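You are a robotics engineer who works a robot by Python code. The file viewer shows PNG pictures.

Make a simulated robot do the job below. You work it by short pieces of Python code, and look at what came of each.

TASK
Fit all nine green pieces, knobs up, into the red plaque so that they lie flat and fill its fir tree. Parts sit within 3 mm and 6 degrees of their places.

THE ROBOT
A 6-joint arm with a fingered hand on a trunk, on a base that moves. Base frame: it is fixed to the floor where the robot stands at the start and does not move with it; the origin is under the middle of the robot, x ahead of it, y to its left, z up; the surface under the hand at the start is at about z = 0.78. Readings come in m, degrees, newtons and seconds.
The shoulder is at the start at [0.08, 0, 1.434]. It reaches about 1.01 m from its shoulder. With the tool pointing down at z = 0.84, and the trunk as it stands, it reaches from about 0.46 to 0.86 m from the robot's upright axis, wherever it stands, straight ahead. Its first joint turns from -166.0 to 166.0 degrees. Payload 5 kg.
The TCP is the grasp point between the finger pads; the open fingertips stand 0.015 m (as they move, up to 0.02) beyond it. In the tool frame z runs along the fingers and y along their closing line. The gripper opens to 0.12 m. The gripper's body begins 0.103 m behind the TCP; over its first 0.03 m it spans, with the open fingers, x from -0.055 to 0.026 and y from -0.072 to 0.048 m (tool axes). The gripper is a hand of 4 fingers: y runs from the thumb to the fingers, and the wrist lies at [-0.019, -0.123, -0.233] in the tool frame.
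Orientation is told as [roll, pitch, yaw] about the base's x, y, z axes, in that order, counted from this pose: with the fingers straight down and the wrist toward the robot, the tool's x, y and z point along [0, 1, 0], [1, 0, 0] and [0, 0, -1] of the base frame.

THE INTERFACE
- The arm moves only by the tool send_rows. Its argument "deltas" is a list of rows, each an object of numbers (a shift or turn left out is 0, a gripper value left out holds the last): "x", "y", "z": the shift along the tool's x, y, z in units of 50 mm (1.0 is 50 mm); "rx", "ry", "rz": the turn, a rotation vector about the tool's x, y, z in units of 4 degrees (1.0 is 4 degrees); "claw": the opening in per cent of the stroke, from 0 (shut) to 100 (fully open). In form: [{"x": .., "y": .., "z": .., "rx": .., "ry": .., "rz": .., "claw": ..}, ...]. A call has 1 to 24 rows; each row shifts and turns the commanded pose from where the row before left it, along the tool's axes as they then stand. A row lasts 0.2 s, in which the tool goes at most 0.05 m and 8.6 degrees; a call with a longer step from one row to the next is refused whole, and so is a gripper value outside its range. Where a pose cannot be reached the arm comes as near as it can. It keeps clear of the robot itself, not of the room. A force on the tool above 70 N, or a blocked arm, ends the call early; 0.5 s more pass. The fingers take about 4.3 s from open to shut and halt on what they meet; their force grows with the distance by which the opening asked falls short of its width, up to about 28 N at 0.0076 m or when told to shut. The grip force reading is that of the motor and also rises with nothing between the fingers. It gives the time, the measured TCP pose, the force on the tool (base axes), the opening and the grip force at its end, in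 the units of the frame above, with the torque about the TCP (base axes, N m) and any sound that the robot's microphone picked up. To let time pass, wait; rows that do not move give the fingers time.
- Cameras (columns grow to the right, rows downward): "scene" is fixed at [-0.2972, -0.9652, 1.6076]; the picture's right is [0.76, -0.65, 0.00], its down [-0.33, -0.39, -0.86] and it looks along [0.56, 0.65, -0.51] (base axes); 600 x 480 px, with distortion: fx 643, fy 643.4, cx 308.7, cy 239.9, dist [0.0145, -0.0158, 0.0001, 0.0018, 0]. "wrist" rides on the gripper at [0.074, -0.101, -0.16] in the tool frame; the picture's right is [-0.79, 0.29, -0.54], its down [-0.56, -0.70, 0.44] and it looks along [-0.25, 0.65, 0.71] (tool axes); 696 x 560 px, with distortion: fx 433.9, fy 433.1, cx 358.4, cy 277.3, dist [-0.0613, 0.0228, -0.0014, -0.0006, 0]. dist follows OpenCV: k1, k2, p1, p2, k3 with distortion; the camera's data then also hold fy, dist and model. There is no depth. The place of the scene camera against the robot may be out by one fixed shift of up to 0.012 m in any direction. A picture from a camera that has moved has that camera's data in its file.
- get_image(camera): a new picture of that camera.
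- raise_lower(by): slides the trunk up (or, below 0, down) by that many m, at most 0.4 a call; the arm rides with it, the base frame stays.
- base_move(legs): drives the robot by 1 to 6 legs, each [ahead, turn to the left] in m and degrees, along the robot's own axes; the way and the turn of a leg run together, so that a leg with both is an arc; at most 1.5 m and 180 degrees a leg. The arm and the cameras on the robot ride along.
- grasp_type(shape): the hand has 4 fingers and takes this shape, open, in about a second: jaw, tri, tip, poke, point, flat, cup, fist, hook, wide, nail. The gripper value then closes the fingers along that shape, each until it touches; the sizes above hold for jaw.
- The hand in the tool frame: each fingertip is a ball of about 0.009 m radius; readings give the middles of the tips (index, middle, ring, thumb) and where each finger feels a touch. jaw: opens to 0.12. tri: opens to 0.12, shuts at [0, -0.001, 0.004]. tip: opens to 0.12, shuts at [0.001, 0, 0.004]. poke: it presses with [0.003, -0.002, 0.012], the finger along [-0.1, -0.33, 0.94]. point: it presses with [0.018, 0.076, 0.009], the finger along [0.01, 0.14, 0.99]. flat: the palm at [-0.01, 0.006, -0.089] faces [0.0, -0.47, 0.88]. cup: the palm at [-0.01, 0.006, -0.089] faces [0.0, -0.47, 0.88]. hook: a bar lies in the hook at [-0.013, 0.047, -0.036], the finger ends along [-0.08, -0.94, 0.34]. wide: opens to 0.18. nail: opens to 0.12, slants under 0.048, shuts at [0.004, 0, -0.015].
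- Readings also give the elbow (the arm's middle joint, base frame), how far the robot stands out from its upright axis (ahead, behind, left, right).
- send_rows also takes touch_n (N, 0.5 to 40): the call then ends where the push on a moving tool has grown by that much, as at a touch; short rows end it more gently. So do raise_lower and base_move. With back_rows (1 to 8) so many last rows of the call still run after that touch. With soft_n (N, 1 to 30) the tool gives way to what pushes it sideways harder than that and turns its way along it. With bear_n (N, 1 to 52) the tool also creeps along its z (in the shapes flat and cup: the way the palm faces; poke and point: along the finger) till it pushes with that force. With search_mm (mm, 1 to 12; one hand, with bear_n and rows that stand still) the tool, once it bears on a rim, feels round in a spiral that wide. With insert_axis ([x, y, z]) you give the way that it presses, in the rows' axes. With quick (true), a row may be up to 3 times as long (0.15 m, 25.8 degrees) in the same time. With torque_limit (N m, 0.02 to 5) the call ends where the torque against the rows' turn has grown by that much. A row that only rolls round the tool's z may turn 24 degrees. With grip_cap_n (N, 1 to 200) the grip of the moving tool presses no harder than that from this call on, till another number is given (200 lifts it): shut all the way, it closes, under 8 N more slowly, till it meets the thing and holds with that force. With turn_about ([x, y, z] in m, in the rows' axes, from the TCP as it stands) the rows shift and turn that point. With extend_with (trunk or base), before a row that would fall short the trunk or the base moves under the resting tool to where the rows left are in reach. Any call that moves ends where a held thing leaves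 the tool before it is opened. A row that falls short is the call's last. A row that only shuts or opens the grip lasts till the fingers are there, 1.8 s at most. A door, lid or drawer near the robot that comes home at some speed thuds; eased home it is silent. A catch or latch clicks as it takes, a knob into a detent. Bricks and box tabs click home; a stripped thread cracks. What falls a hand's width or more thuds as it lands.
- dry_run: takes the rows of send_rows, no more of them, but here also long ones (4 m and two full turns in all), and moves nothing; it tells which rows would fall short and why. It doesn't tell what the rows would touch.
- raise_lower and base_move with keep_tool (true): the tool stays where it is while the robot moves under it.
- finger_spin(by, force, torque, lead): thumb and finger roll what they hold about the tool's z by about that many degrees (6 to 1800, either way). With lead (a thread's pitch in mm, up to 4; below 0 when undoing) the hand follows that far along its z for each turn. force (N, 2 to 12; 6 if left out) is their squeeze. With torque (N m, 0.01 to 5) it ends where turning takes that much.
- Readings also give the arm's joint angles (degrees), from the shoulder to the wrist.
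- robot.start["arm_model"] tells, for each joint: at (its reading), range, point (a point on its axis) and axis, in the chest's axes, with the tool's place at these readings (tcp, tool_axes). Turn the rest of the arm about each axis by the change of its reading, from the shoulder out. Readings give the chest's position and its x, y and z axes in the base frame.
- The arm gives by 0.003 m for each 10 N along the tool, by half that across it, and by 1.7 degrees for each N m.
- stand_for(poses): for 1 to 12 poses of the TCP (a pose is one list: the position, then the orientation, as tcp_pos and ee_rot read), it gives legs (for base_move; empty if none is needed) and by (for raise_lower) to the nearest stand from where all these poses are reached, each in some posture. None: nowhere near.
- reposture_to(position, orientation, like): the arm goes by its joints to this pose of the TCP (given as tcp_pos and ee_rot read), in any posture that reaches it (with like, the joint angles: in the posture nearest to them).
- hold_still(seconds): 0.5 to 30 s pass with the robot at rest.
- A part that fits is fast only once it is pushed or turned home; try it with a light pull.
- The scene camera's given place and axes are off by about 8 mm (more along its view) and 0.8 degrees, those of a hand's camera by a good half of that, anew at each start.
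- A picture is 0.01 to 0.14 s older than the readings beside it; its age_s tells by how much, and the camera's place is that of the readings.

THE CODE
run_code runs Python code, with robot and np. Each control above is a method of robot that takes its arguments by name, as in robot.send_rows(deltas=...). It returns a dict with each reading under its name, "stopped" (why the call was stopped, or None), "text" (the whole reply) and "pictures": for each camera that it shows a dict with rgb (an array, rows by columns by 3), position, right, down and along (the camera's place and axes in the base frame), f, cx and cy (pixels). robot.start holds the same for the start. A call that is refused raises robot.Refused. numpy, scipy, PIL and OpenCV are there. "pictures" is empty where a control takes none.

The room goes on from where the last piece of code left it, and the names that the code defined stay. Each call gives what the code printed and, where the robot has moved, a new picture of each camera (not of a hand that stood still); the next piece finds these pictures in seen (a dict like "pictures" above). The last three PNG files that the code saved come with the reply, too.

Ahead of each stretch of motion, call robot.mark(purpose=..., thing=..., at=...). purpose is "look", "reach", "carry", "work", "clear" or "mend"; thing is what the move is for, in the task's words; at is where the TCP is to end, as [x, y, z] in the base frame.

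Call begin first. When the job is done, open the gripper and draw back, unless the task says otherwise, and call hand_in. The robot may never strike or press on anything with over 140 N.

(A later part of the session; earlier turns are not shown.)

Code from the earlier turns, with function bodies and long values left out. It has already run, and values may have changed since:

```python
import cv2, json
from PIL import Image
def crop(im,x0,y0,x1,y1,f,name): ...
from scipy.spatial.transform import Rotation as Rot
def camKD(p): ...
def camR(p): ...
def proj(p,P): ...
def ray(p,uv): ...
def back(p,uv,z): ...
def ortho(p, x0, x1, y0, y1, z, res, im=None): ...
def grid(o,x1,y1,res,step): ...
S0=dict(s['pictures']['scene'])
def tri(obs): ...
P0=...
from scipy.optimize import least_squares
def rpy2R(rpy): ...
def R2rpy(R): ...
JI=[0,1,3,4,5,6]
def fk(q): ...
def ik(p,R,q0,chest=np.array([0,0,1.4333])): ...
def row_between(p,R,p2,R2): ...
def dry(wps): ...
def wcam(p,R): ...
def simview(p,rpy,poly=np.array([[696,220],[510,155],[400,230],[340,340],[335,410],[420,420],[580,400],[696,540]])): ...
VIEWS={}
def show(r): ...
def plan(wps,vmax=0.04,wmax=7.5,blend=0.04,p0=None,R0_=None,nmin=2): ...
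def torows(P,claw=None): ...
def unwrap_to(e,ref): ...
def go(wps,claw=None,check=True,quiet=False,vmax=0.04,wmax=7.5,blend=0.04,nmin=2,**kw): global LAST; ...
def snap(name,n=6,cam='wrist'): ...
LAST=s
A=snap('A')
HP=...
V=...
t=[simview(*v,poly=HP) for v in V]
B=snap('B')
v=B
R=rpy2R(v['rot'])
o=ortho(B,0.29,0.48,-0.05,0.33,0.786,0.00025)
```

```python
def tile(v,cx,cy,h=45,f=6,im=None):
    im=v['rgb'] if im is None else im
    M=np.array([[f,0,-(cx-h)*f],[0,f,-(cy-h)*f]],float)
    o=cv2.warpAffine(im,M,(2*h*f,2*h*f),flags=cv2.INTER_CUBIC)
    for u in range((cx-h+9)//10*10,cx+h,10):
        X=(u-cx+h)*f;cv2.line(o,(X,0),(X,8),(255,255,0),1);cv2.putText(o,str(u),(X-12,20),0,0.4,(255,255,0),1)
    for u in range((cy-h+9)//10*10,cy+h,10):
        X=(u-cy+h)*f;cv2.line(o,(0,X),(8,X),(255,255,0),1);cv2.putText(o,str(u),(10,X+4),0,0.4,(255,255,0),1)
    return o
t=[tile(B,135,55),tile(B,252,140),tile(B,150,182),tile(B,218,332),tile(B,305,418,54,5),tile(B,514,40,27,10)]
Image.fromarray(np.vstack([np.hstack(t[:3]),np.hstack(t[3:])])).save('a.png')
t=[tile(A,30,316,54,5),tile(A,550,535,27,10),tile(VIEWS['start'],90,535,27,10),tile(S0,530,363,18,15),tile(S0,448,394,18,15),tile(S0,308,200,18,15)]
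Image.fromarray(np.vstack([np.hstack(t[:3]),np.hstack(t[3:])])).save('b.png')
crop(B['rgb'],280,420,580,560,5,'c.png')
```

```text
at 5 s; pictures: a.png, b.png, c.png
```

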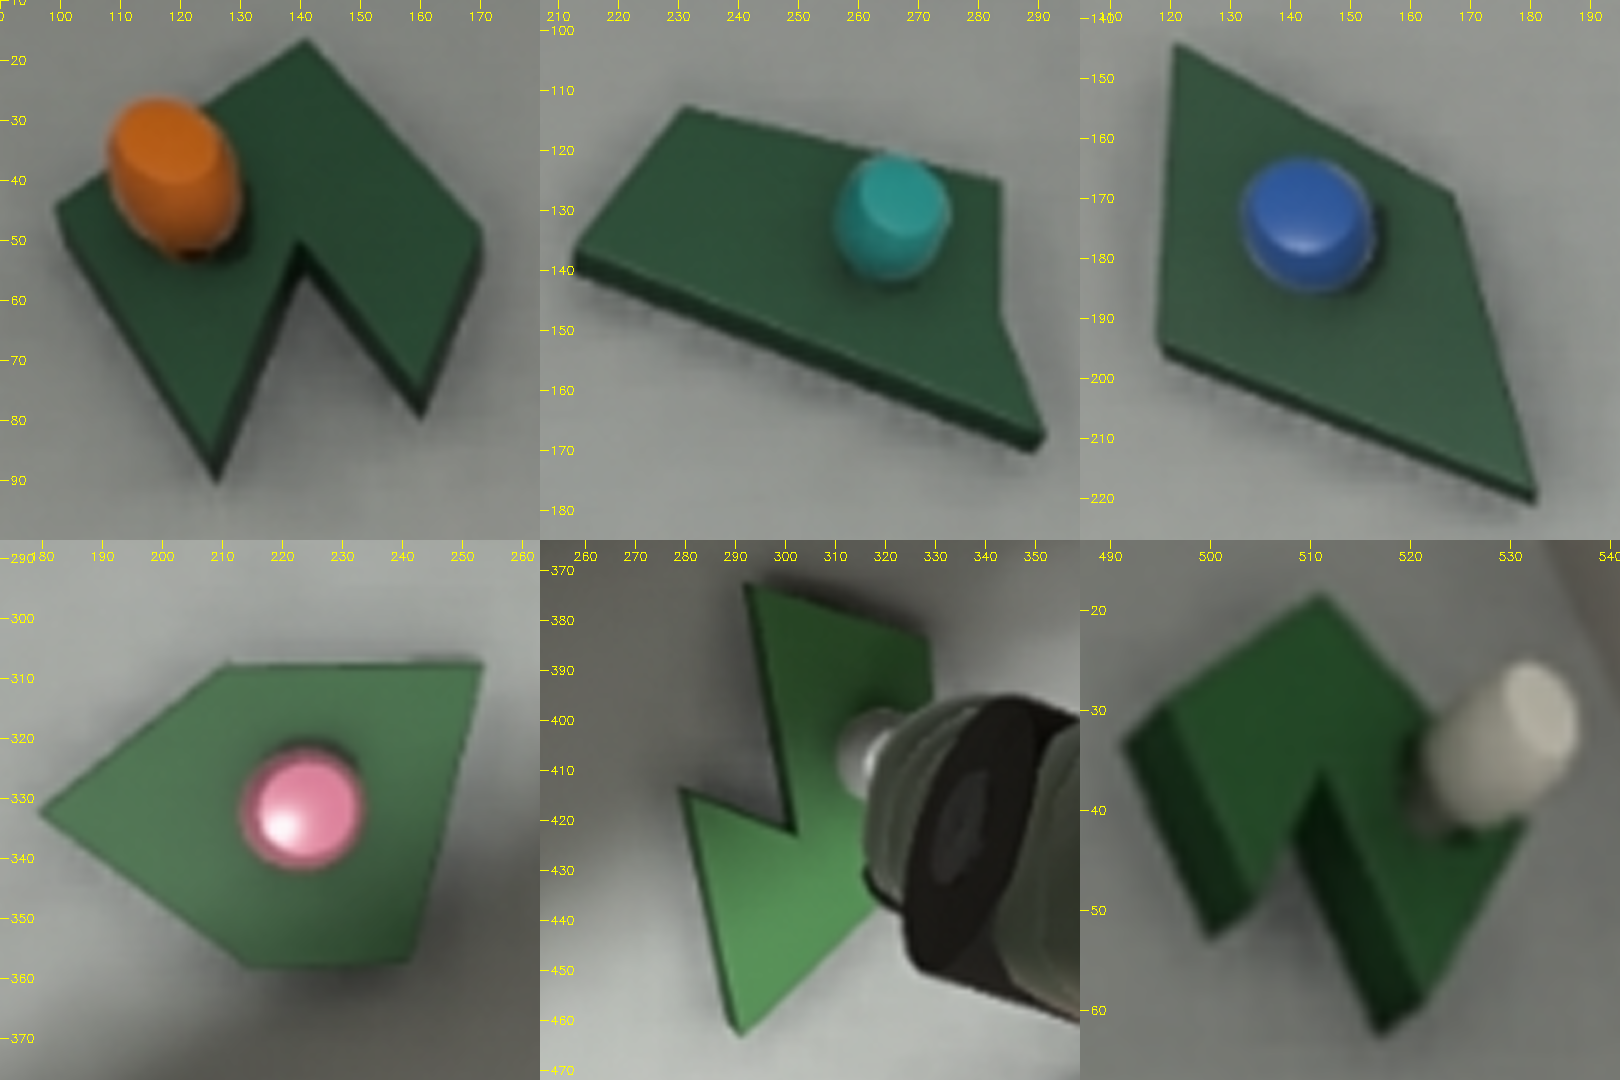

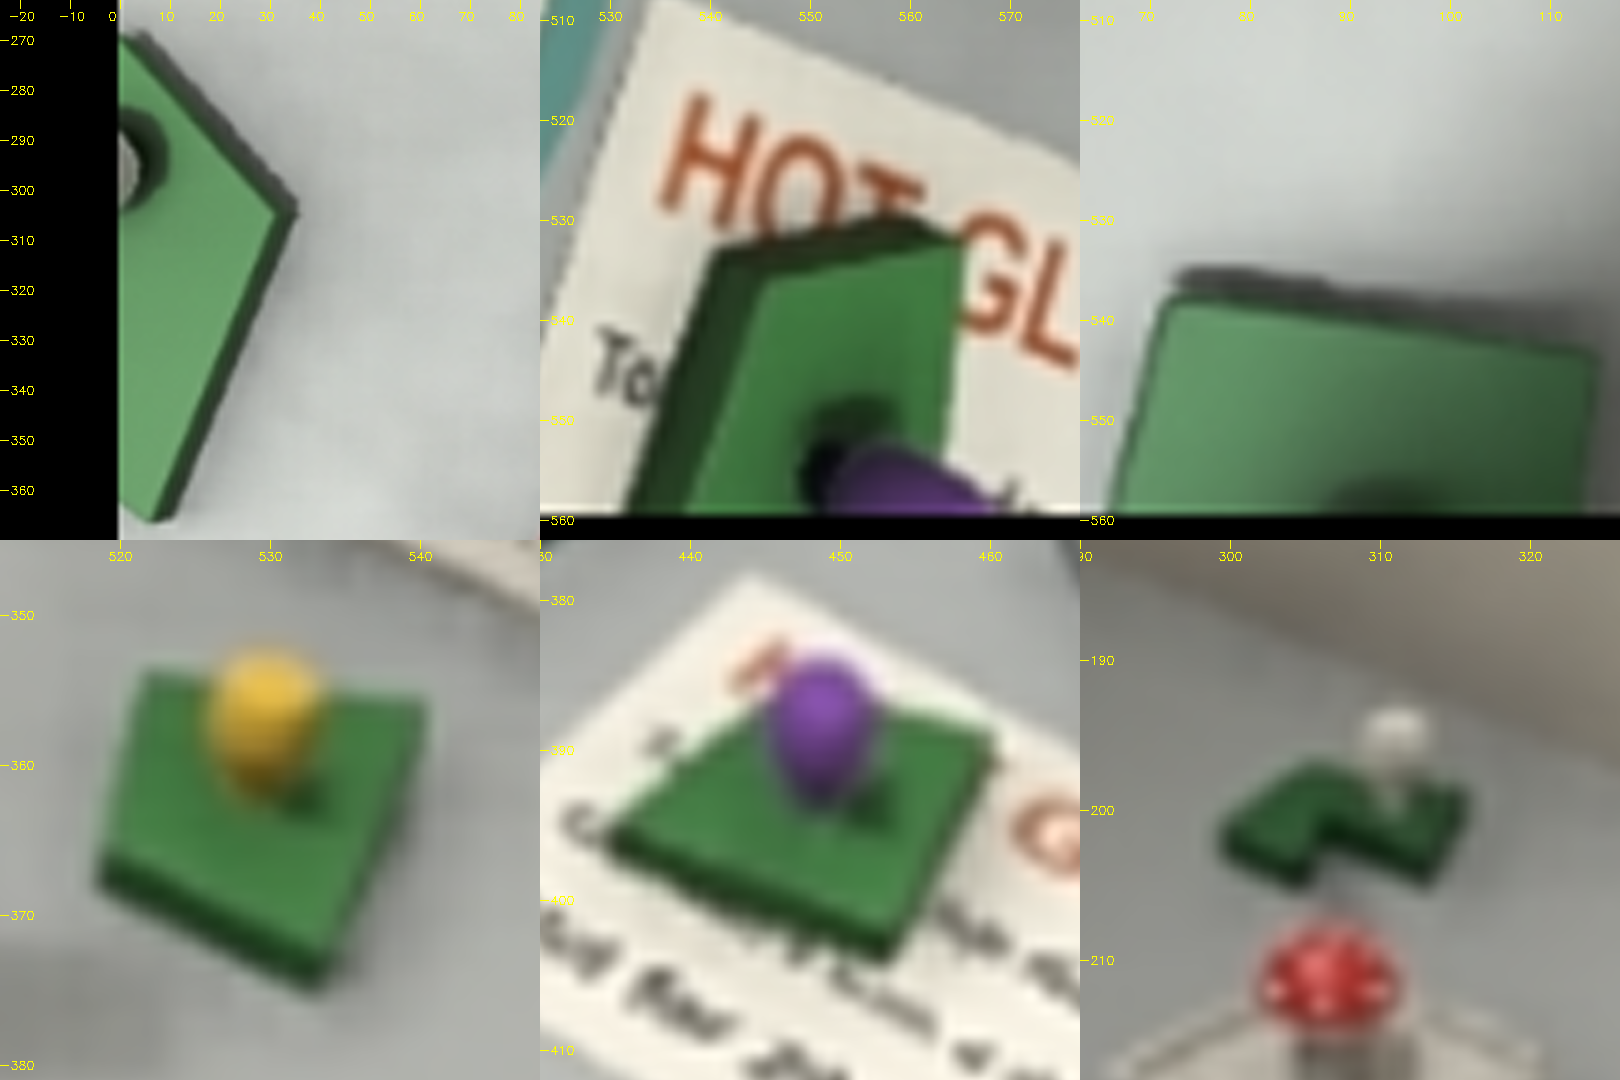

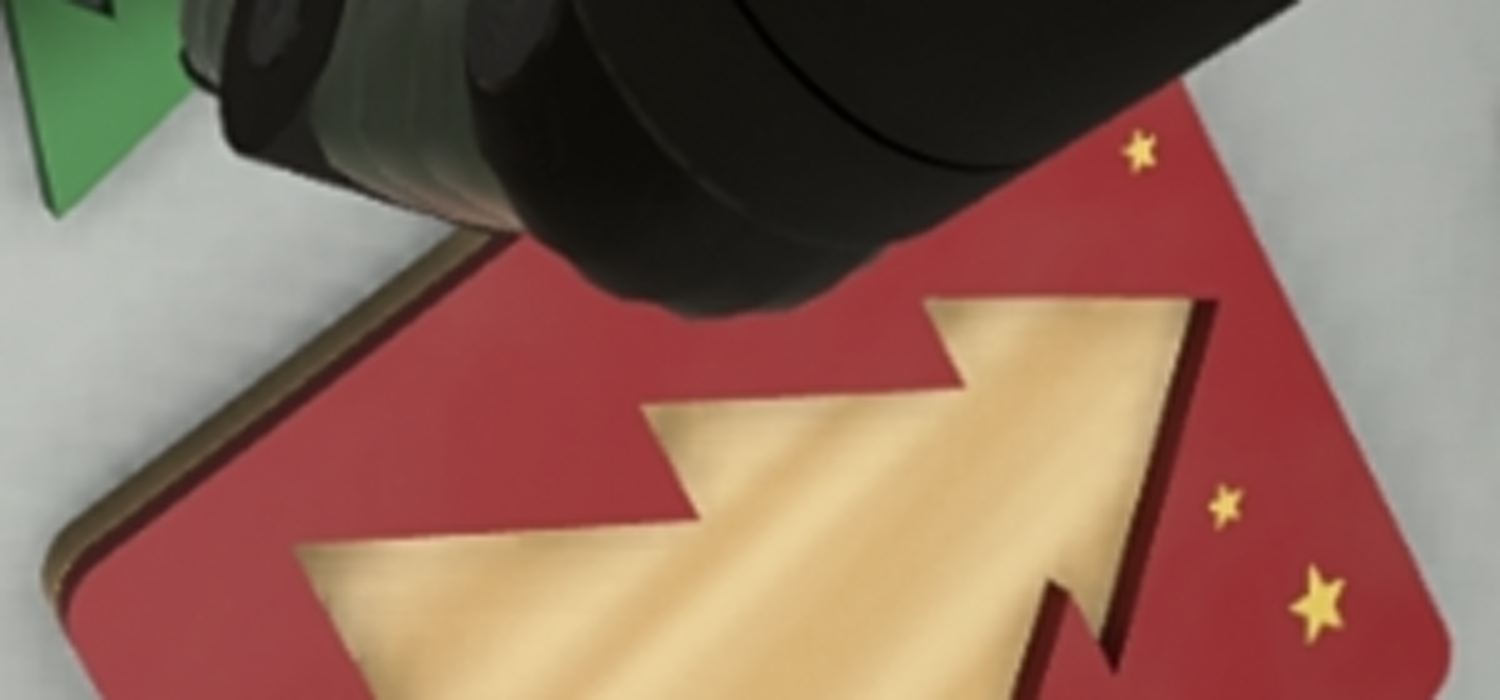

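```python
def T(pts,org,f,off=(0,0),rs=False):
    p=np.array(pts,float)-off
    return (p+0.5)/f-0.5+org if rs else p/f+org
def star(v,uv,h):
    u,w=int(round(uv[0])),int(round(uv[1]))
    for it in range(2):
        c=v['rgb'][w-h:w+h+1,u-h:u+h+1,1].astype(float)
        bg=np.median(np.r_[c[0],c[-1],c[:,0],c[:,-1]]);m=np.clip((c-bg)/(c.max()-bg)-0.25,0,0.5)
        yy,xx=np.mgrid[w-h:w+h+1,u-h:u+h+1]; r=np.array([(m*xx).sum(),(m*yy).sum()])/m.sum();u,w=int(round(r[0])),int(round(r[1]))
    return r
VIEWS['S']=S0
OBS=[] # view, point name, uv
tn=['t%d'%i for i in range(11)]
for n,uv in zip(tn,T([(912,82),(972,408),(890,368),(940,695),(838,648),(897,1019),(77,692),(478,485),(358,430),(688,265),(601,217)],(80,225),4,rs=True)): OBS.append(('A',n,uv))
for n,uv in zip([0,1,2,6,7,8,9,10],T([(1219,298),(1116,675),(1068,590),(290,545),(701,520),(639,405),(966,386),(921,298)],(280,420),5,rs=True)): OBS.append(('B','t%d'%n,uv))
for i,(c,r_) in enumerate([(250,297),(381,208),(227,527),(697,249),(835,193),(907,404)]):
    uv=proj(S0,[0.59-r_*0.0002,-0.02-c*0.0002,0.786]); OBS.append(('S','s%d'%i,star(S0,uv,3 if i in(1,3) else 4)))
for i,uv,h in [(0,(226,222),14),(1,(270,225),8),(2,(181,269),11),(3,(332,283),7)]: OBS.append(('A','s%d'%i,star(A,uv,h)))
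for i,uv,h in [(1,(508,450),6),(3,(525,521),6),(4,(544,540),10)]: OBS.append(('B','s%d'%i,star(B,uv,h)))
def addp(view,name,idx,uvs):
    for i,uv in zip(idx,uvs): OBS.append((view,'%s%d'%(name,i),uv))
addp('B','orange',range(6),T([(305,37),(483,228),(422,400),(300,240),(215,462),(54,205)],(90,10),6))
addp('B','teal',range(5),T([(685,104),(1003,182),(1002,315),(1047,435),(574,246)],(207,95),6,(540,0)))
addp('B','blue',range(4),T([(1174,40),(1455,192),(1538,494),(1156,341)],(105,137),6,(1080,0)))
addp('B','pink',range(5),T([(37,812),(226,664),(485,662),(411,962),(248,968)],(173,287),6,(0,540)))
addp('B','grey',[0,1,3,4,5],T([(750,585),(930,640),(740,1038),(686,791),(799,838)],(251,364),5,(540,540)))
addp('A','grey',[2,3],T([(277,213),(151,522)],(-24,262),5))
addp('B','white',range(6),T([(1322,590),(1530,822),(1425,1008),(1322,765),(1257,905),(1168,703)],(487,13),10,(1080,540)))
addp('A','red',range(4),T([(285,122),(648,295),(580,865),(198,492)],(215,85),10,rs=True))
addp('start','red',[0,1],T([(1172,302),(1602,356)],(63,508),10,(1080,0)))
addp('S','yellow',range(4),T([(143,668),(430,698),(325,965),(100,852)],(512,345),15,(0,540)))
addp('S','purple',[0,2,3],T([(605,822),(997,738),(890,932)],(430,376),15,(540,540)))
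addp('A','purple',[1,2],T([(765,282),(966,238)],(523,508),10,(540,0)))
def so(k,c,r_): 
    x,y=P0[k];return proj(S0,[x+.045-(r_%450)*.0002,y+.045-(c%450)*.0002,0.786])
addp('S','blue',[0,1],[so('blue',52,698),so('blue',168,590)])
addp('S','teal',[0,1],[so('teal',985,270),so('teal',1075,96)])
addp('S','pink',[2],[so('pink',620,526)])
addp('S','grey',[0],[so('grey',930,655)])
def adj_scene(v,x):
    c=dict(v);M=camR(v)@Rot.from_rotvec(x[3:]).as_matrix().T
    c.update(position=v['position']+x[:3],right=M[0],down=M[1],along=M[2]);return c
def adj_wrist(v,m,x):
    M=camR(v); pos=v['position']+M.T@m[:3]+x[:3]   # mount error in camera axes
    M=Rot.from_rotvec(m[3:]).as_matrix()@M@Rot.from_rotvec(x[3:]).as_matrix().T
    c=dict(v);c.update(position=pos,right=M[0],down=M[1],along=M[2]);return c
names=sorted({o[1] for o in OBS}); wv=['start','A','B']
isP=lambda n:n[0] in 'ts' and n[1].isdigit()
X0=[]
for n in names:
    o=[o for o in OBS if o[1]==n][0]; X0.append(back(VIEWS[o[0]],[o[2]],0.785)[0,:2])
def unp(x):
    cams={'S':adj_scene(S0,x[:6])}
    for i,k in enumerate(wv): cams[k]=adj_wrist(VIEWS[k],x[6:12],x[12+6*i:18+6*i])
    return cams,x[30],x[31],x[32:].reshape(-1,2)
def res(x):
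    cams,zp,zt,XY=unp(x);r=[]
    for v,n,uv in OBS: r+=list((proj(cams[v],np.r_[XY[names.index(n)],zp if isP(n) else zt])-uv)/0.35)
    r+=list(x[:3]/0.008)+list(x[3:6]/0.01)+list(x[6:9]/0.003)+list(x[9:12]/0.006)
    for i in range(3): r+=list(x[12+6*i:15+6*i]/0.0006)+list(x[15+6*i:18+6*i]/0.002)
    return np.array(r)
sol=least_squares(res,np.r_[np.zeros(30),0.79,0.785,np.ravel(X0)],x_scale=0.001)
cams,zp,zt,XY=unp(sol.x)
np.set_printoptions(suppress=True,linewidth=160)
print(sol.cost,zp,zt);print((sol.x[:30].reshape(-1,6)*[1e3,1e3,1e3,57.3,57.3,57.3]).round(2))
sd=np.sqrt(np.diag(np.linalg.inv(sol.jac.T@sol.jac)));print('sd',(sd[:12]*1e3).round(1),sd[30:32])
PT={n:XY[i] for i,n in enumerate(names)}
POLY={k:np.array([PT['%s%d'%(k,i)] for i in range(12) if '%s%d'%(k,i) in PT]) for k in list(P0)+['t']}
def descr(P):
    e=np.roll(P,-1,0)-P;L=np.linalg.norm(e,axis=1)*1e3;a=np.degrees(np.arctan2(e[:,1],e[:,0]))
    ang=180+((a-np.roll(a,1)+180)%360-180)
    area=-0.5*np.sum(P[:,0]*np.roll(P[:,1],-1)-P[:,1]*np.roll(P[:,0],-1))*1e6
    return ' '.join('<%.0f> %.1f'%(x,l) for x,l in zip(ang,L))+'  area %.0f'%area
for k,P in POLY.items(): print(k,P.mean(0).round(4),descr(P))
```

```text
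11.209434839512811 0.7907781072351627 0.7822845209391462
[[ 2.84  0.67 -4.44  0.71  0.56 -0.15]
 [ 0.04  0.28  0.22  0.21  0.    0.  ]
 [ 0.08  0.06  0.02  0.02 -0.02  0.  ]
 [-0.09 -0.1   0.28 -0.04  0.02  0.07]
 [ 0.    0.03 -0.27 -0.    0.03 -0.08]]
sd [5.8 5.3 5.8 2.9 4.4 3.6 1.8 2.1 2.6 3.5 2.7 3.1] [0.00368434 0.00370207]
white [0.7389 0.2633] <102> 33.4 <93> 32.1 <58> 27.7 <307> 21.9 <54> 22.7 <106> 30.1  area 1105
orange [0.3783 0.299 ] <87> 29.2 <121> 24.7 <52> 22.8 <307> 30.9 <47> 33.9 <106> 37.6  area 1216
teal [0.4397 0.2191] <116> 40.4 <95> 18.3 <201> 16.6 <53> 61.3 <74> 24.4  area 1336
blue [0.3515 0.2083] <64> 33.5 <132> 36.8 <54> 43.0 <110> 35.4  area 1176
pink [0.3591 0.0936] <78> 26.2 <141> 29.6 <76> 36.2 <103> 18.3 <142> 29.3  area 1215
grey [0.3921 0.0153] <60> 29.2 <113> 29.6 <125> 40.1 <64> 36.1 <52> 18.5 <307> 37.5  area 1380
red [ 0.5997 -0.0456] <82> 29.9 <103> 48.0 <54> 39.4 <121> 31.7  area 1237
yellow [ 0.6116 -0.5243] <103> 34.9 <71> 56.0 <76> 29.8 <110> 37.4  area 1446
purple [ 0.4354 -0.4771] <73> 33.3 <119> 25.5 <78> 37.1 <90> 35.1  area 1021
t [ 0.4603 -0.1352] <75> 63.4 <54> 17.9 <304> 61.6 <54> 21.6 <306> 68.4 <54> 149.6 <54> 67.9 <306> 21.7 <54> 61.7 <304> 17.5 <54> 63.4  area 11907
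at 5 s; pictures: none, as the robot has not moved
```

```python
# edge i of a piece runs from vertex i to i+1
MATCH=[(('teal',4),('t',0)),(('teal',3),('t',10)),(('teal',2),('t',9)),(('teal',0),('grey',2)),(('teal',1),('pink',3)),
(('grey',3),('t',0)),(('grey',4),('t',1)),(('grey',5),('t',2)),(('grey',0),('orange',0)),(('grey',1),('pink',4)),
(('pink',2),('t',8)),(('pink',1),('white',5)),(('pink',0),('purple',1)),
(('white',4),('t',8)),(('white',3),('t',7)),(('white',2),('t',6)),(('white',1),('red',3)),(('white',0),('purple',0)),
(('orange',1),('t',2)),(('orange',2),('t',3)),(('orange',3),('t',4)),(('orange',4),('blue',0)),(('orange',5),('purple',2)),
(('purple',3),('yellow',0)),(('red',2),('t',6)),(('red',1),('t',5)),(('red',0),('yellow',2)),
(('yellow',1),('t',5)),(('yellow',0),('purple',3)),(('blue',1),('t',4)),(('blue',2),('t',5)),(('blue',3),('yellow',0))]
MATCH=[m for m in MATCH if m not in[(('purple',3),('yellow',0)),(('yellow',0),('purple',3))]]+[(('purple',3),('yellow',3))]
def R2(a): return np.array([[np.cos(a),-np.sin(a)],[np.sin(a),np.cos(a)]])
def edge(P,i): return P[i],P[(i+1)%len(P)]
def ang(v): return np.arctan2(v[1],v[0])
KS=list(P0)
def layout(POLY,fixg=None):
    placed={'t':POLY['t']};x0={}
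    for it in range(3):
        for (a,i),(b,j) in MATCH+[(m[1],m[0]) for m in MATCH]:
            if a in placed or b not in placed: continue
            p,q=edge(POLY[a],i);u,v=edge(placed[b],j)
            th=ang(v-u)-ang(q-p)+(0 if b=='t' else np.pi); th=(th+np.pi)%(2*np.pi)-np.pi
            c=POLY[a].mean(0);t=(u+v)/2-R2(th)@((p+q)/2-c); x0[a]=np.r_[t,th];placed[a]=(POLY[a]-c)@R2(th).T+t
    def put(x):
        d={k:(POLY[k]-POLY[k].mean(0))@R2(x[3*i+2]).T+x[3*i:3*i+2] for i,k in enumerate(KS)};d['t']=POLY['t'];return d
    def res(x):
        d=put(x);r=[]
        for (a,i),(b,j) in MATCH:
            u,v=edge(d[b],j);e=(v-u)/np.linalg.norm(v-u);n=np.array([-e[1],e[0]]) # outward for clockwise
            for p in edge(d[a],i): r.append((-(p-u)@n-x[-1] if b=='t' else (p-u)@n-x[-2])*1e3)
        return np.array(r)
    so_=least_squares(res,np.r_[np.concatenate([x0[k] for k in KS]),0.001,0.001])
    return so_,put(so_.x)
so_,LAY=layout(POLY)
print('gaps',so_.x[-2:]*1e3,'rms',so_.fun.std(),so_.fun.round(1))
print({k:round(np.degrees(so_.x[3*i+2]),1) for i,k in enumerate(KS)})
# knob tops
KT={'orange':('B',T([(167,141)],(90,10),6)[0]),'teal':('B',T([(899,195)],(207,95),6,(540,0))[0]),'blue':('B',T([(1302,205)],(105,137),6,(1080,0))[0]),'pink':('B',T([(307,810)],(173,287),6,(0,540))[0]),'white':('B',T([(1538,710)],(487,13),10,(1080,540))[0]),'red':('A',T([(466,341)],(215,85),10,rs=True)[0]),'yellow':('S',T([(268,680)],(512,345),15,(0,540))[0]),'purple':('S',T([(824,685)],(430,376),15,(540,540))[0]),'grey':('B',np.array([323.5,410.]))}
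for k,(c,r_) in dict(orange=(470,175),teal=(990,118),blue=(75,600),pink=(548,588),white=(88,38)).items():
    print(k,tri([(cams['S'],so(k,c,r_)),(cams[KT[k][0]],KT[k][1])]))
KN={k:back(cams[v],[uv],zt+0.018)[0,:2] for k,(v,uv) in KT.items()}
KTG={k:R2(so_.x[3*i+2])@(KN[k]-POLY[k].mean(0))+so_.x[3*i:3*i+2] for i,k in enumerate(KS)}
o=ortho(cams['A'],0.36,0.56,-0.23,-0.04,zp,0.0002).copy()
px=lambda P:np.round(np.stack([(-0.04-P[...,1])/0.0002,(0.56-P[...,0])/0.0002],-1)).astype(np.int32)
for k in KS:
    cv2.polylines(o,[px(LAY[k])],True,(0,110,0),1,cv2.LINE_AA);cv2.circle(o,tuple(map(int,px(KTG[k]))),35,(0,0,255),1);cv2.putText(o,k,tuple(map(int,px(KTG[k])-[25,0])),0,0.5,(0,0,0),1)
Image.fromarray(o).save('a.png')
for k in KS: print(k,KN[k].round(4),KTG[k].round(4))
```

```text
gaps [1.0587695  0.55654538] rms 0.2707283470816799 [ 0.1  0.3  0.2  0.1  0.2 -0.  -0.1  0.1  0.2  0.1  0.1  0.1 -0.1  0.6  0.1 -0.1 -0.2 -0.3 -0.2  0.3  0.3  0.1 -0.2  0.3 -0.1  0.7 -0.1  0.3 -0.2  0.1 -0.5
  0.2  0.   0.1  0.3 -0.4  0.1 -0.5 -0.3 -0.1  0.4 -0.  -0.2  0.1  0.3 -0.2 -0.4 -0.3 -0.  -0.1 -0.1 -0.5  0.3 -0.1 -0.3 -0.3 -0.2 -0.  -0.5 -0.1  0.7 -0.2]
{'white': np.float64(-123.2), 'orange': np.float64(-11.6), 'teal': np.float64(-173.3), 'blue': np.float64(-42.7), 'pink': np.float64(96.5), 'grey': np.float64(143.4), 'red': np.float64(-111.0), 'yellow': np.float64(-103.2), 'purple': np.float64(-4.3)}
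orange (array([0.36553428, 0.30163079, 0.80485918]), [array([0.58, 0.14]), array([-2.34, -1.43])])
teal (array([0.4421498 , 0.22026061, 0.79653096]), [array([-0.19,  0.05]), array([0.66, 0.11])])
blue (array([0.35064046, 0.20984743, 0.79821179]), [array([-0.4 , -0.02]), array([1.53, 0.52])])
pink (array([0.35995408, 0.09342296, 0.80069005]), [array([-0.04,  0.01]), array([0.14, 0.01])])
white (array([0.75438213, 0.26236853, 0.79568883]), [array([ 0.05, -0.13]), array([-0.36,  0.23])])
white [0.7486 0.2601] [ 0.4284 -0.1082]
orange [0.3671 0.3036] [ 0.4357 -0.1657]
teal [0.4403 0.219 ] [ 0.5063 -0.121 ]
blue [0.3498 0.2097] [ 0.4084 -0.1832]
pink [0.3599 0.0935] [ 0.4694 -0.1198]
grey [0.4015 0.0163] [ 0.4807 -0.1479]
red [ 0.5995 -0.0455] [ 0.3995 -0.0985]
yellow [ 0.6117 -0.5237] [ 0.4048 -0.1425]
purple [ 0.4339 -0.4769] [ 0.4364 -0.1367]
at 5 s; pictures: a.png
```

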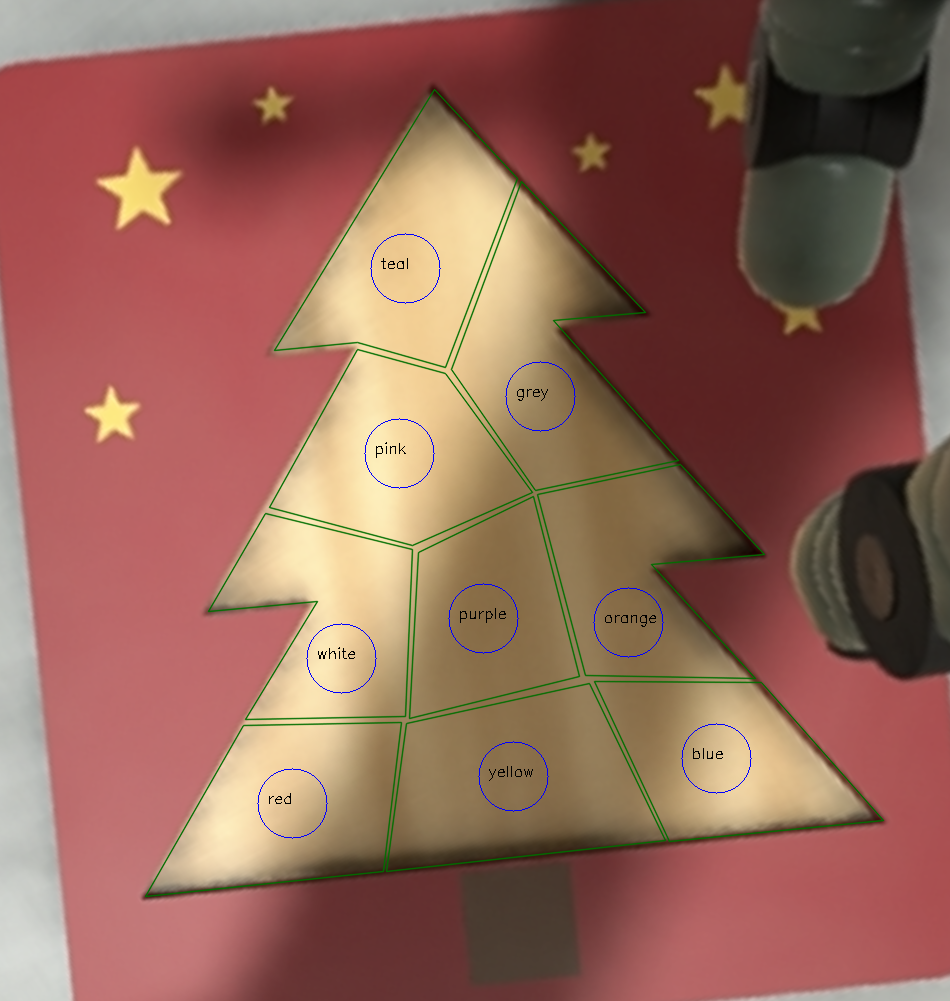

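```python
g=(255*(S0['rgb']/255.)**0.55).astype(np.uint8)
crop(g,100,120,600,480,3,'a.png')
g=(255*(VIEWS['start']['rgb']/255.)**0.8).astype(np.uint8)
crop(g,0,150,450,560,3,'b.png')
```

```text
at 5 s; pictures: a.png, b.png
```

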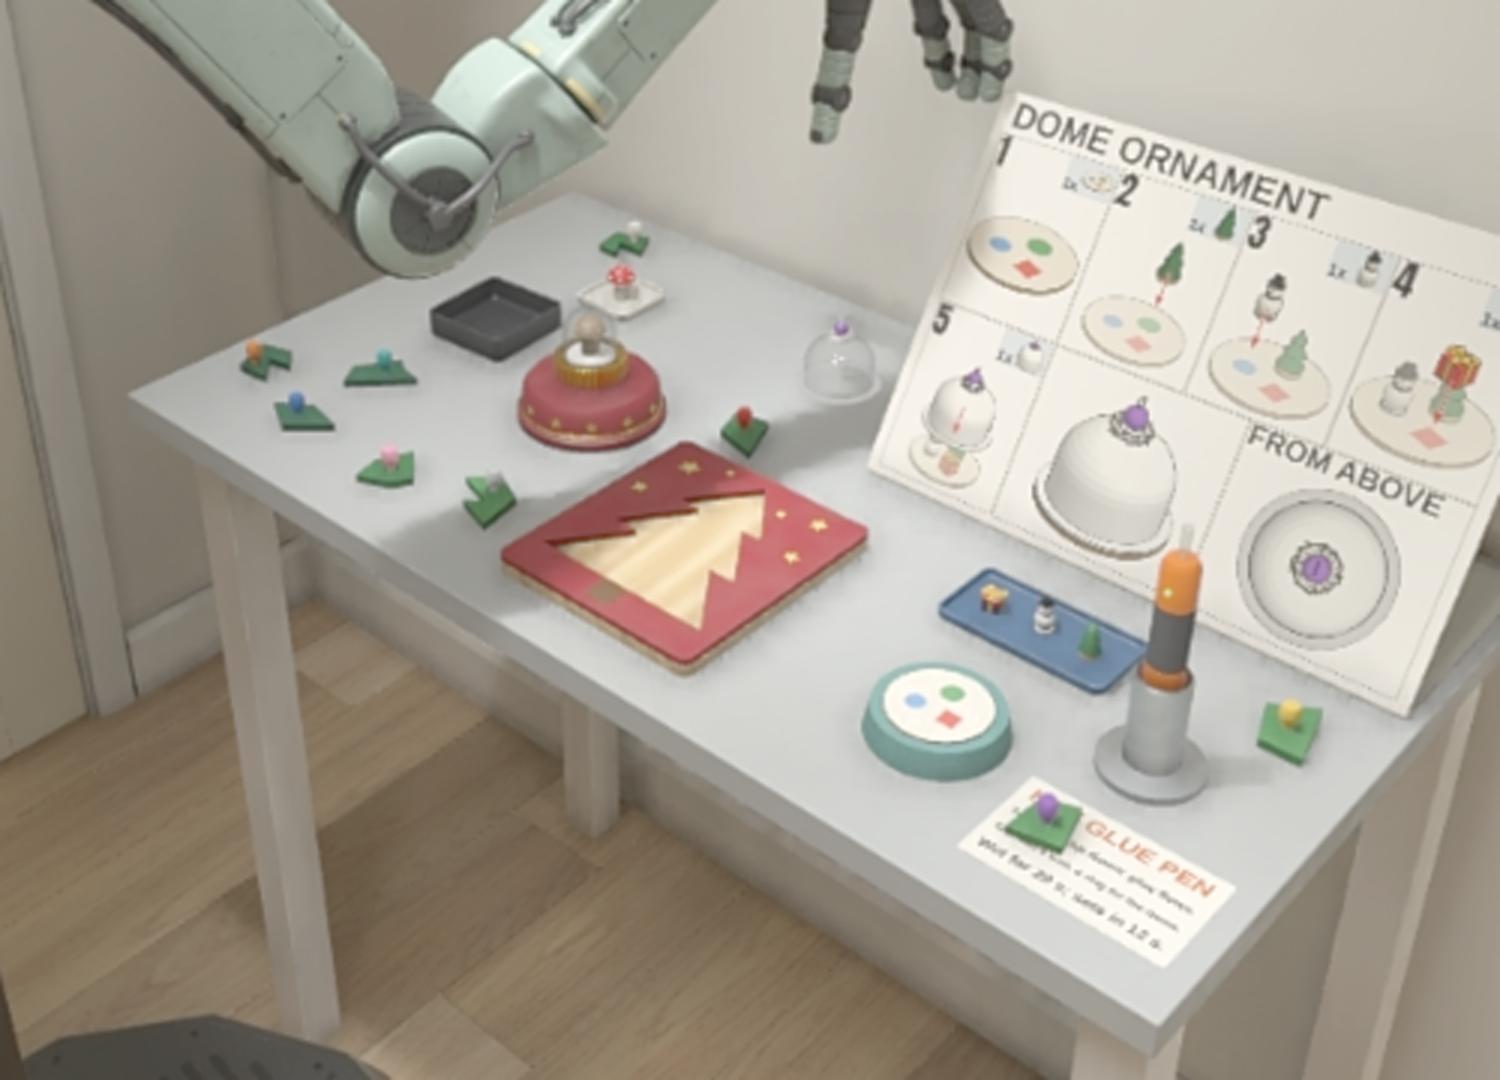

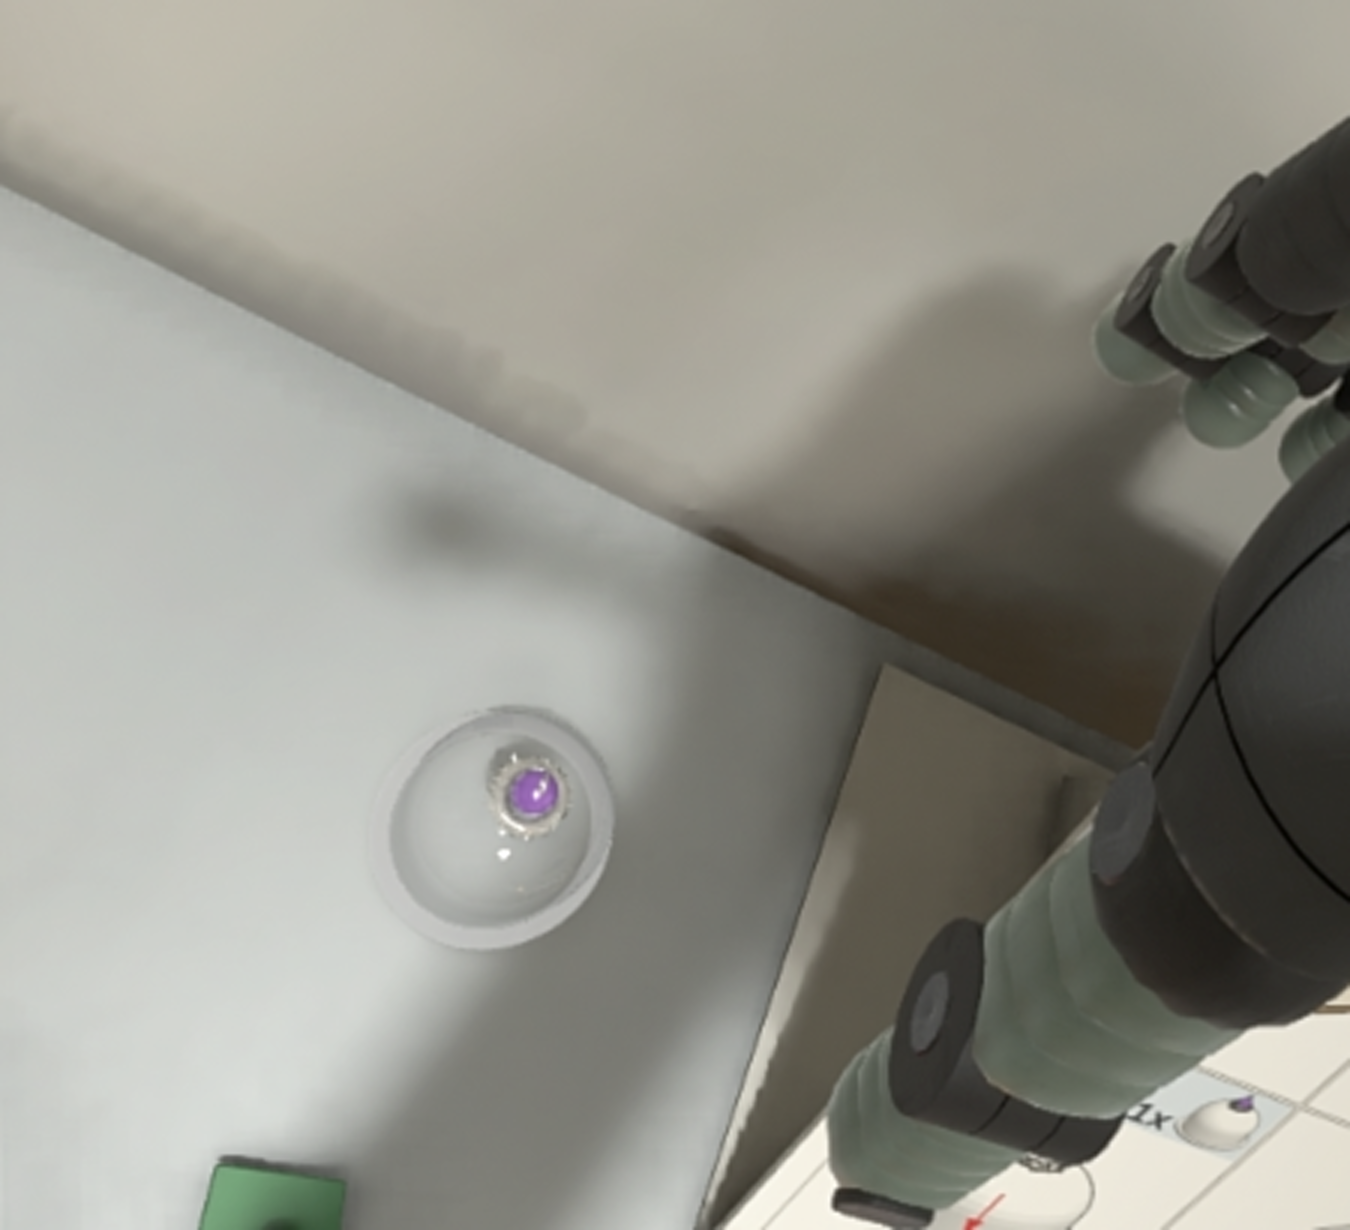

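```python
S=cams['S'];TS=lambda p:T(p,(100,120),3,rs=True)
print('skirting foot',back(S,TS([(320,600),(540,770),(640,835),(900,1035)]),0).round(3))
print('legs',back(S,TS([(597,838),(315,1045)]),0).round(3))
print('table',back(S,TS([(573,192),(128,396),(1158,1026)]),0.777).round(3), back(cams['start'],T([(0,185),(900,630)],(0,150),3),0.777).round(3))
print('board foot',back(S,TS([(868,468),(1410,716)]),0.777).round(3),back(cams['A'],[(378,177)],0.777).round(3))
pb=back(S,TS([(1151,761)]),0.781)[0];print('pen base',pb, back(cams['A'],[(588,468)],0.781))
for z in (0.83,0.85,0.9,0.92,0.94,0.96): print(z,(proj(S,[pb[0],pb[1],z])-(100,120))*3)
mb=back(S,TS([(591,410)]),0.777)[0];print('music',mb)
for z in (0.83,0.85,0.87,0.89): print(z,(proj(S,[mb[0],mb[1],z])-(100,120))*3)
# board top-left corner: on the vertical plane through the foot, square to the foot line
f0,f1=back(S,TS([(868,468),(1410,716)]),0.777);n=(f1-f0)/np.linalg.norm(f1-f0);d=ray(S,TS([(1016,92)]))[0]
print('board top',S['position']+d*((f0-S['position'])@n)/(d@n))
print('mushroom',tri([(S,TS([(621,274)])[0]),(cams['B'],(508,109))]))
sc=snap('S_B',8,'scene'); crop(sc['rgb'],200,90,320,260,7,'a.png')
```

```text
skirting foot [[ 0.727  0.899  0.   ]
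 [ 0.744  0.441  0.   ]
 [ 0.763  0.28   0.   ]
 [ 0.776 -0.109  0.   ]]
legs [[0.722 0.309 0.   ]
 [0.319 0.277 0.   ]]
table [[ 0.777  0.382  0.777]
 [ 0.263  0.332  0.777]
 [ 0.363 -0.609  0.777]] [[ 0.806  0.189  0.777]
 [ 0.841 -0.126  0.777]]
board foot [[ 0.636 -0.146  0.777]
 [ 0.684 -0.567  0.777]] [[ 0.635 -0.147  0.777]]
pen base [ 0.52406008 -0.48650747  0.781     ] [[ 0.5240145  -0.48510983  0.781     ]]
0.83 [1159.91482237  698.44670324]
0.85 [1164.09021677  672.56083135]
0.9 [1174.87392031  605.80764095]
0.92 [1179.3317039   578.25679856]
0.94 [1183.87568739  550.19990391]
0.96 [1188.50849831  521.62247803]
music [0.53178578 0.06030905 0.777     ]
0.83 [588.32281144 352.2397398 ]
0.85 [587.675732   330.29505454]
0.87 [587.02065157 308.05284971]
0.89 [586.357415   285.50677259]
board top [ 0.79817364 -0.12720194  1.03334051]
mushroom (array([0.67272859, 0.18714974, 0.80034293]), [array([ 0.04, -0.07]), array([-0.22,  0.1 ])])
at 5 s; pictures: a.png
```

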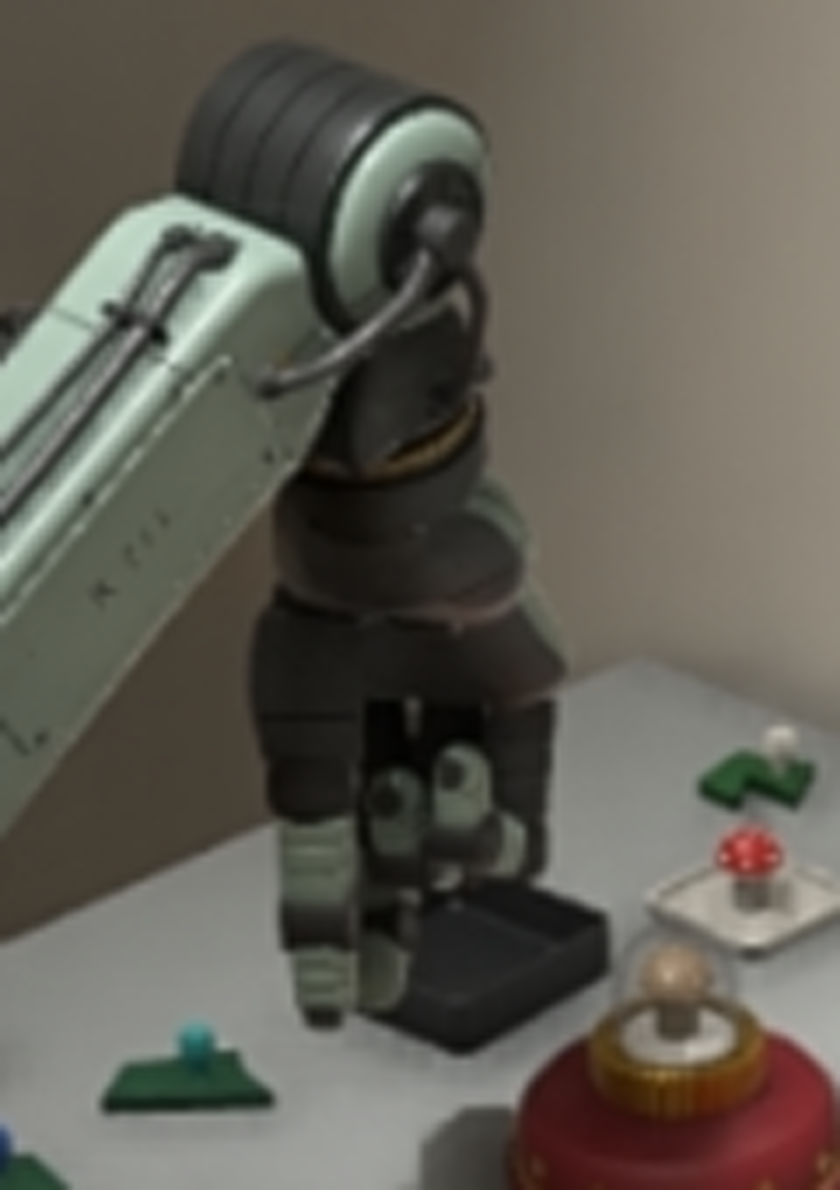

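```python
TH={k:float(np.degrees(so_.x[3*i+2])) for i,k in enumerate(KS)}
def qat(p,e):
    p=np.array(p,float);b=np.degrees(np.arctan2(p[1],p[0]-0.08));q=np.array([-b,0,0,100,2,-60,0.])
    for t in np.linspace(0,1,5): q,er=ik(p,rpy2R([e[0]*t,e[1]*t,b+(e[2]-b)*t]),q)
    return q,er,fk(q)[2][3]
for k,ys in dict(blue=(80,90,100),orange=(70,85),teal=(80,90,100),pink=(-60,-70,-80),grey=(-70,-80,-90),white=(20,30,40),red=(10,25,40)).items():
    for y in ys:
        a=qat([*KN[k],0.797],[0,0,y]);b=qat([*KTG[k],0.805],[0,0,y+TH[k]]);c=qat([*KTG[k],0.85],[0,0,y+TH[k]])
        print(k,y,round(y+TH[k]),a[0][JI].round(),round(a[1],3),a[2][:2].round(2),'|',b[0][JI].round(),b[2][:2].round(2),c[0][5].round())
```

```text
blue 80 37 [-18. -14. 111.  33. -79. -64.] 0.0 [ 0.02 -0.02] | [ 48.  -2. 101.  37. -94. -81.] [ 0.1  -0.02] -100.0
blue 90 47 [-17. -11. 108.  35. -86. -72.] 0.0 [ 0.04 -0.01] | [  48.    1.   97.   37. -100.  -89.] [ 0.11 -0.03] -106.0
blue 100 57 [-17.  -8. 105.  37. -92. -80.] 0.0 [ 0.06 -0.01] | [  47.    4.   94.   37. -105.  -97.] [ 0.12 -0.05] -111.0
orange 70 58 [-35.  -9. 106.  22. -67. -39.] 0.0 [ 0.06 -0.01] | [  42.    5.   93.   37. -103.  -94.] [ 0.14 -0.05] -108.0
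orange 85 73 [-31.  -5. 102.  30. -76. -56.] 0.0 [0.08 0.  ] | [  40.    9.   87.   36. -109. -106.] [ 0.16 -0.07] -115.0
teal 80 -93 [-15.  -1.  99.  34. -81. -66.] 0.0 [0.11 0.01] | [ -0.   5.  93. -37. -98.  88.] [0.15 0.  ] -104.0
teal 90 -83 [-14.   2.  95.  36. -87. -75.] 0.0 [0.13 0.01] | [  0.   2.  97. -37. -92.  80.] [ 0.13 -0.  ] -98.0
teal 100 -73 [-14.   5.  92.  37. -93. -83.] 0.0 [0.15 0.02] | [  1.  -1. 100. -35. -86.  70.] [ 0.11 -0.  ] -92.0
pink -60 36 [ -43.  -15.  111.  -37. -103.   97.] 0.0 [ 0.03 -0.04] | [ 35.  -2. 101.  35. -86. -70.] [ 0.1  -0.01] -92.0
pink -70 26 [ -43.  -12.  109.  -36. -109.  104.] 0.0 [ 0.05 -0.03] | [ 34.  -5. 104.  32. -80. -61.] [ 0.08 -0.  ] -86.0
pink -80 16 [ -41.   -9.  106.  -34. -114.  112.] 0.0 [ 0.06 -0.01] | [ 32.  -8. 106.  28. -74. -50.] [0.07 0.01] -81.0
grey -70 73 [-26. -13. 110. -37. -99.  90.] 0.0 [ 0.03 -0.02] | [  35.   13.   82.   36. -105. -102.] [ 0.18 -0.07] -111.0
grey -80 63 [ -25.  -10.  107.  -37. -105.   98.] 0.0 [ 0.05 -0.01] | [  36.   10.   86.   37. -101.  -94.] [ 0.17 -0.06] -107.0
grey -90 53 [ -25.   -7.  104.  -36. -111.  106.] 0.0 [ 0.07 -0.  ] | [ 37.   7.  90.  37. -96. -86.] [ 0.15 -0.05] -102.0
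white 20 -103 [-20.  35.  46.   0. -44.  -1.] 0.0 [0.33 0.09] | [  -3.   -3.  102.  -37. -106.   97.] [0.1 0. ] -112.0
white 30 -93 [-18.  36.  43.  11. -44. -18.] 0.0 [0.34 0.08] | [  -3.   -6.  105.  -38. -101.   89.] [ 0.07 -0.  ] -106.0
white 40 -83 [-16.  39.  38.  21. -45. -35.] 0.0 [0.36 0.08] | [ -2.  -9. 108. -37. -94.  81.] [ 0.05 -0.  ] -100.0
red 10 -101 [ 12.   4.  92.  15. -62. -25.] 0.0 [ 0.15 -0.01] | [  -5.   -8.  106.  -37. -106.   97.] [ 0.06 -0.  ] -112.0
red 25 -86 [ 15.   7.  88.  25. -68. -44.] 0.0 [ 0.17 -0.02] | [ -4. -12. 111. -37. -97.  85.] [ 0.03 -0.  ] -103.0
red 40 -71 [ 18.  11.  83.  32. -75. -61.] 0.0 [ 0.19 -0.04] | [ -2. -17. 114. -35. -86.  72.] [-0. -0.] -92.0
at 5 s; pictures: none, as the robot has not moved
```

```python
def pre(k,yaw,z=0.838,off=0.018):
    R=rpy2R([0,0,yaw]); return np.r_[KN[k],z]-R[:,0]*off
robot.mark(purpose='reach',thing='green piece with the blue knob',at=[*map(float,KN['blue']),0.797])
r=go([(pre('blue',92),[0,0,92])])
v=snap('blue_pre'); sc=snap('S_blue_pre',8,'scene')
crop(v['rgb'],210,290,440,470,6,'a.png'); crop(sc['rgb'],160,170,280,280,8,'b.png')
```

```text
rows 11 err mm [ 0.6 -0.   0.2] deg [ 0.  -0.1  0.1]
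{'stopped': None, 't': 8.2, 'tcp_pos': [0.3683, 0.2103, 0.8382], 'ee_rot': [0.0, -0.1, 92.1], 'contact_force': [-0.8, -0.2, 0.3], 'torque': [-0.01, 0.0, -0.03], 'width': 0.0287, 'gripper_force': 0.1, 'fingertips': [[0.001, 0.0234, 0.0056], [-0.0111, -0.0044, -0.0556], [-0.0328, -0.008, -0.0656], [-0.0004, -0.025, 0.0022]], 'joint angles': [-15.8, -7.5, 0.0, 111.8, 35.9, -93.3, -70.6], "joints allow a turn about the tool's z of": [30.0, -40.0], 'robot x, y, heading': [-0.0012, 0.0017, 0.2], 'chest position': [-0.0003, -0.0007, 1.4333]}
at 8 s; pictures: scene, wrist, a.png, b.png
```

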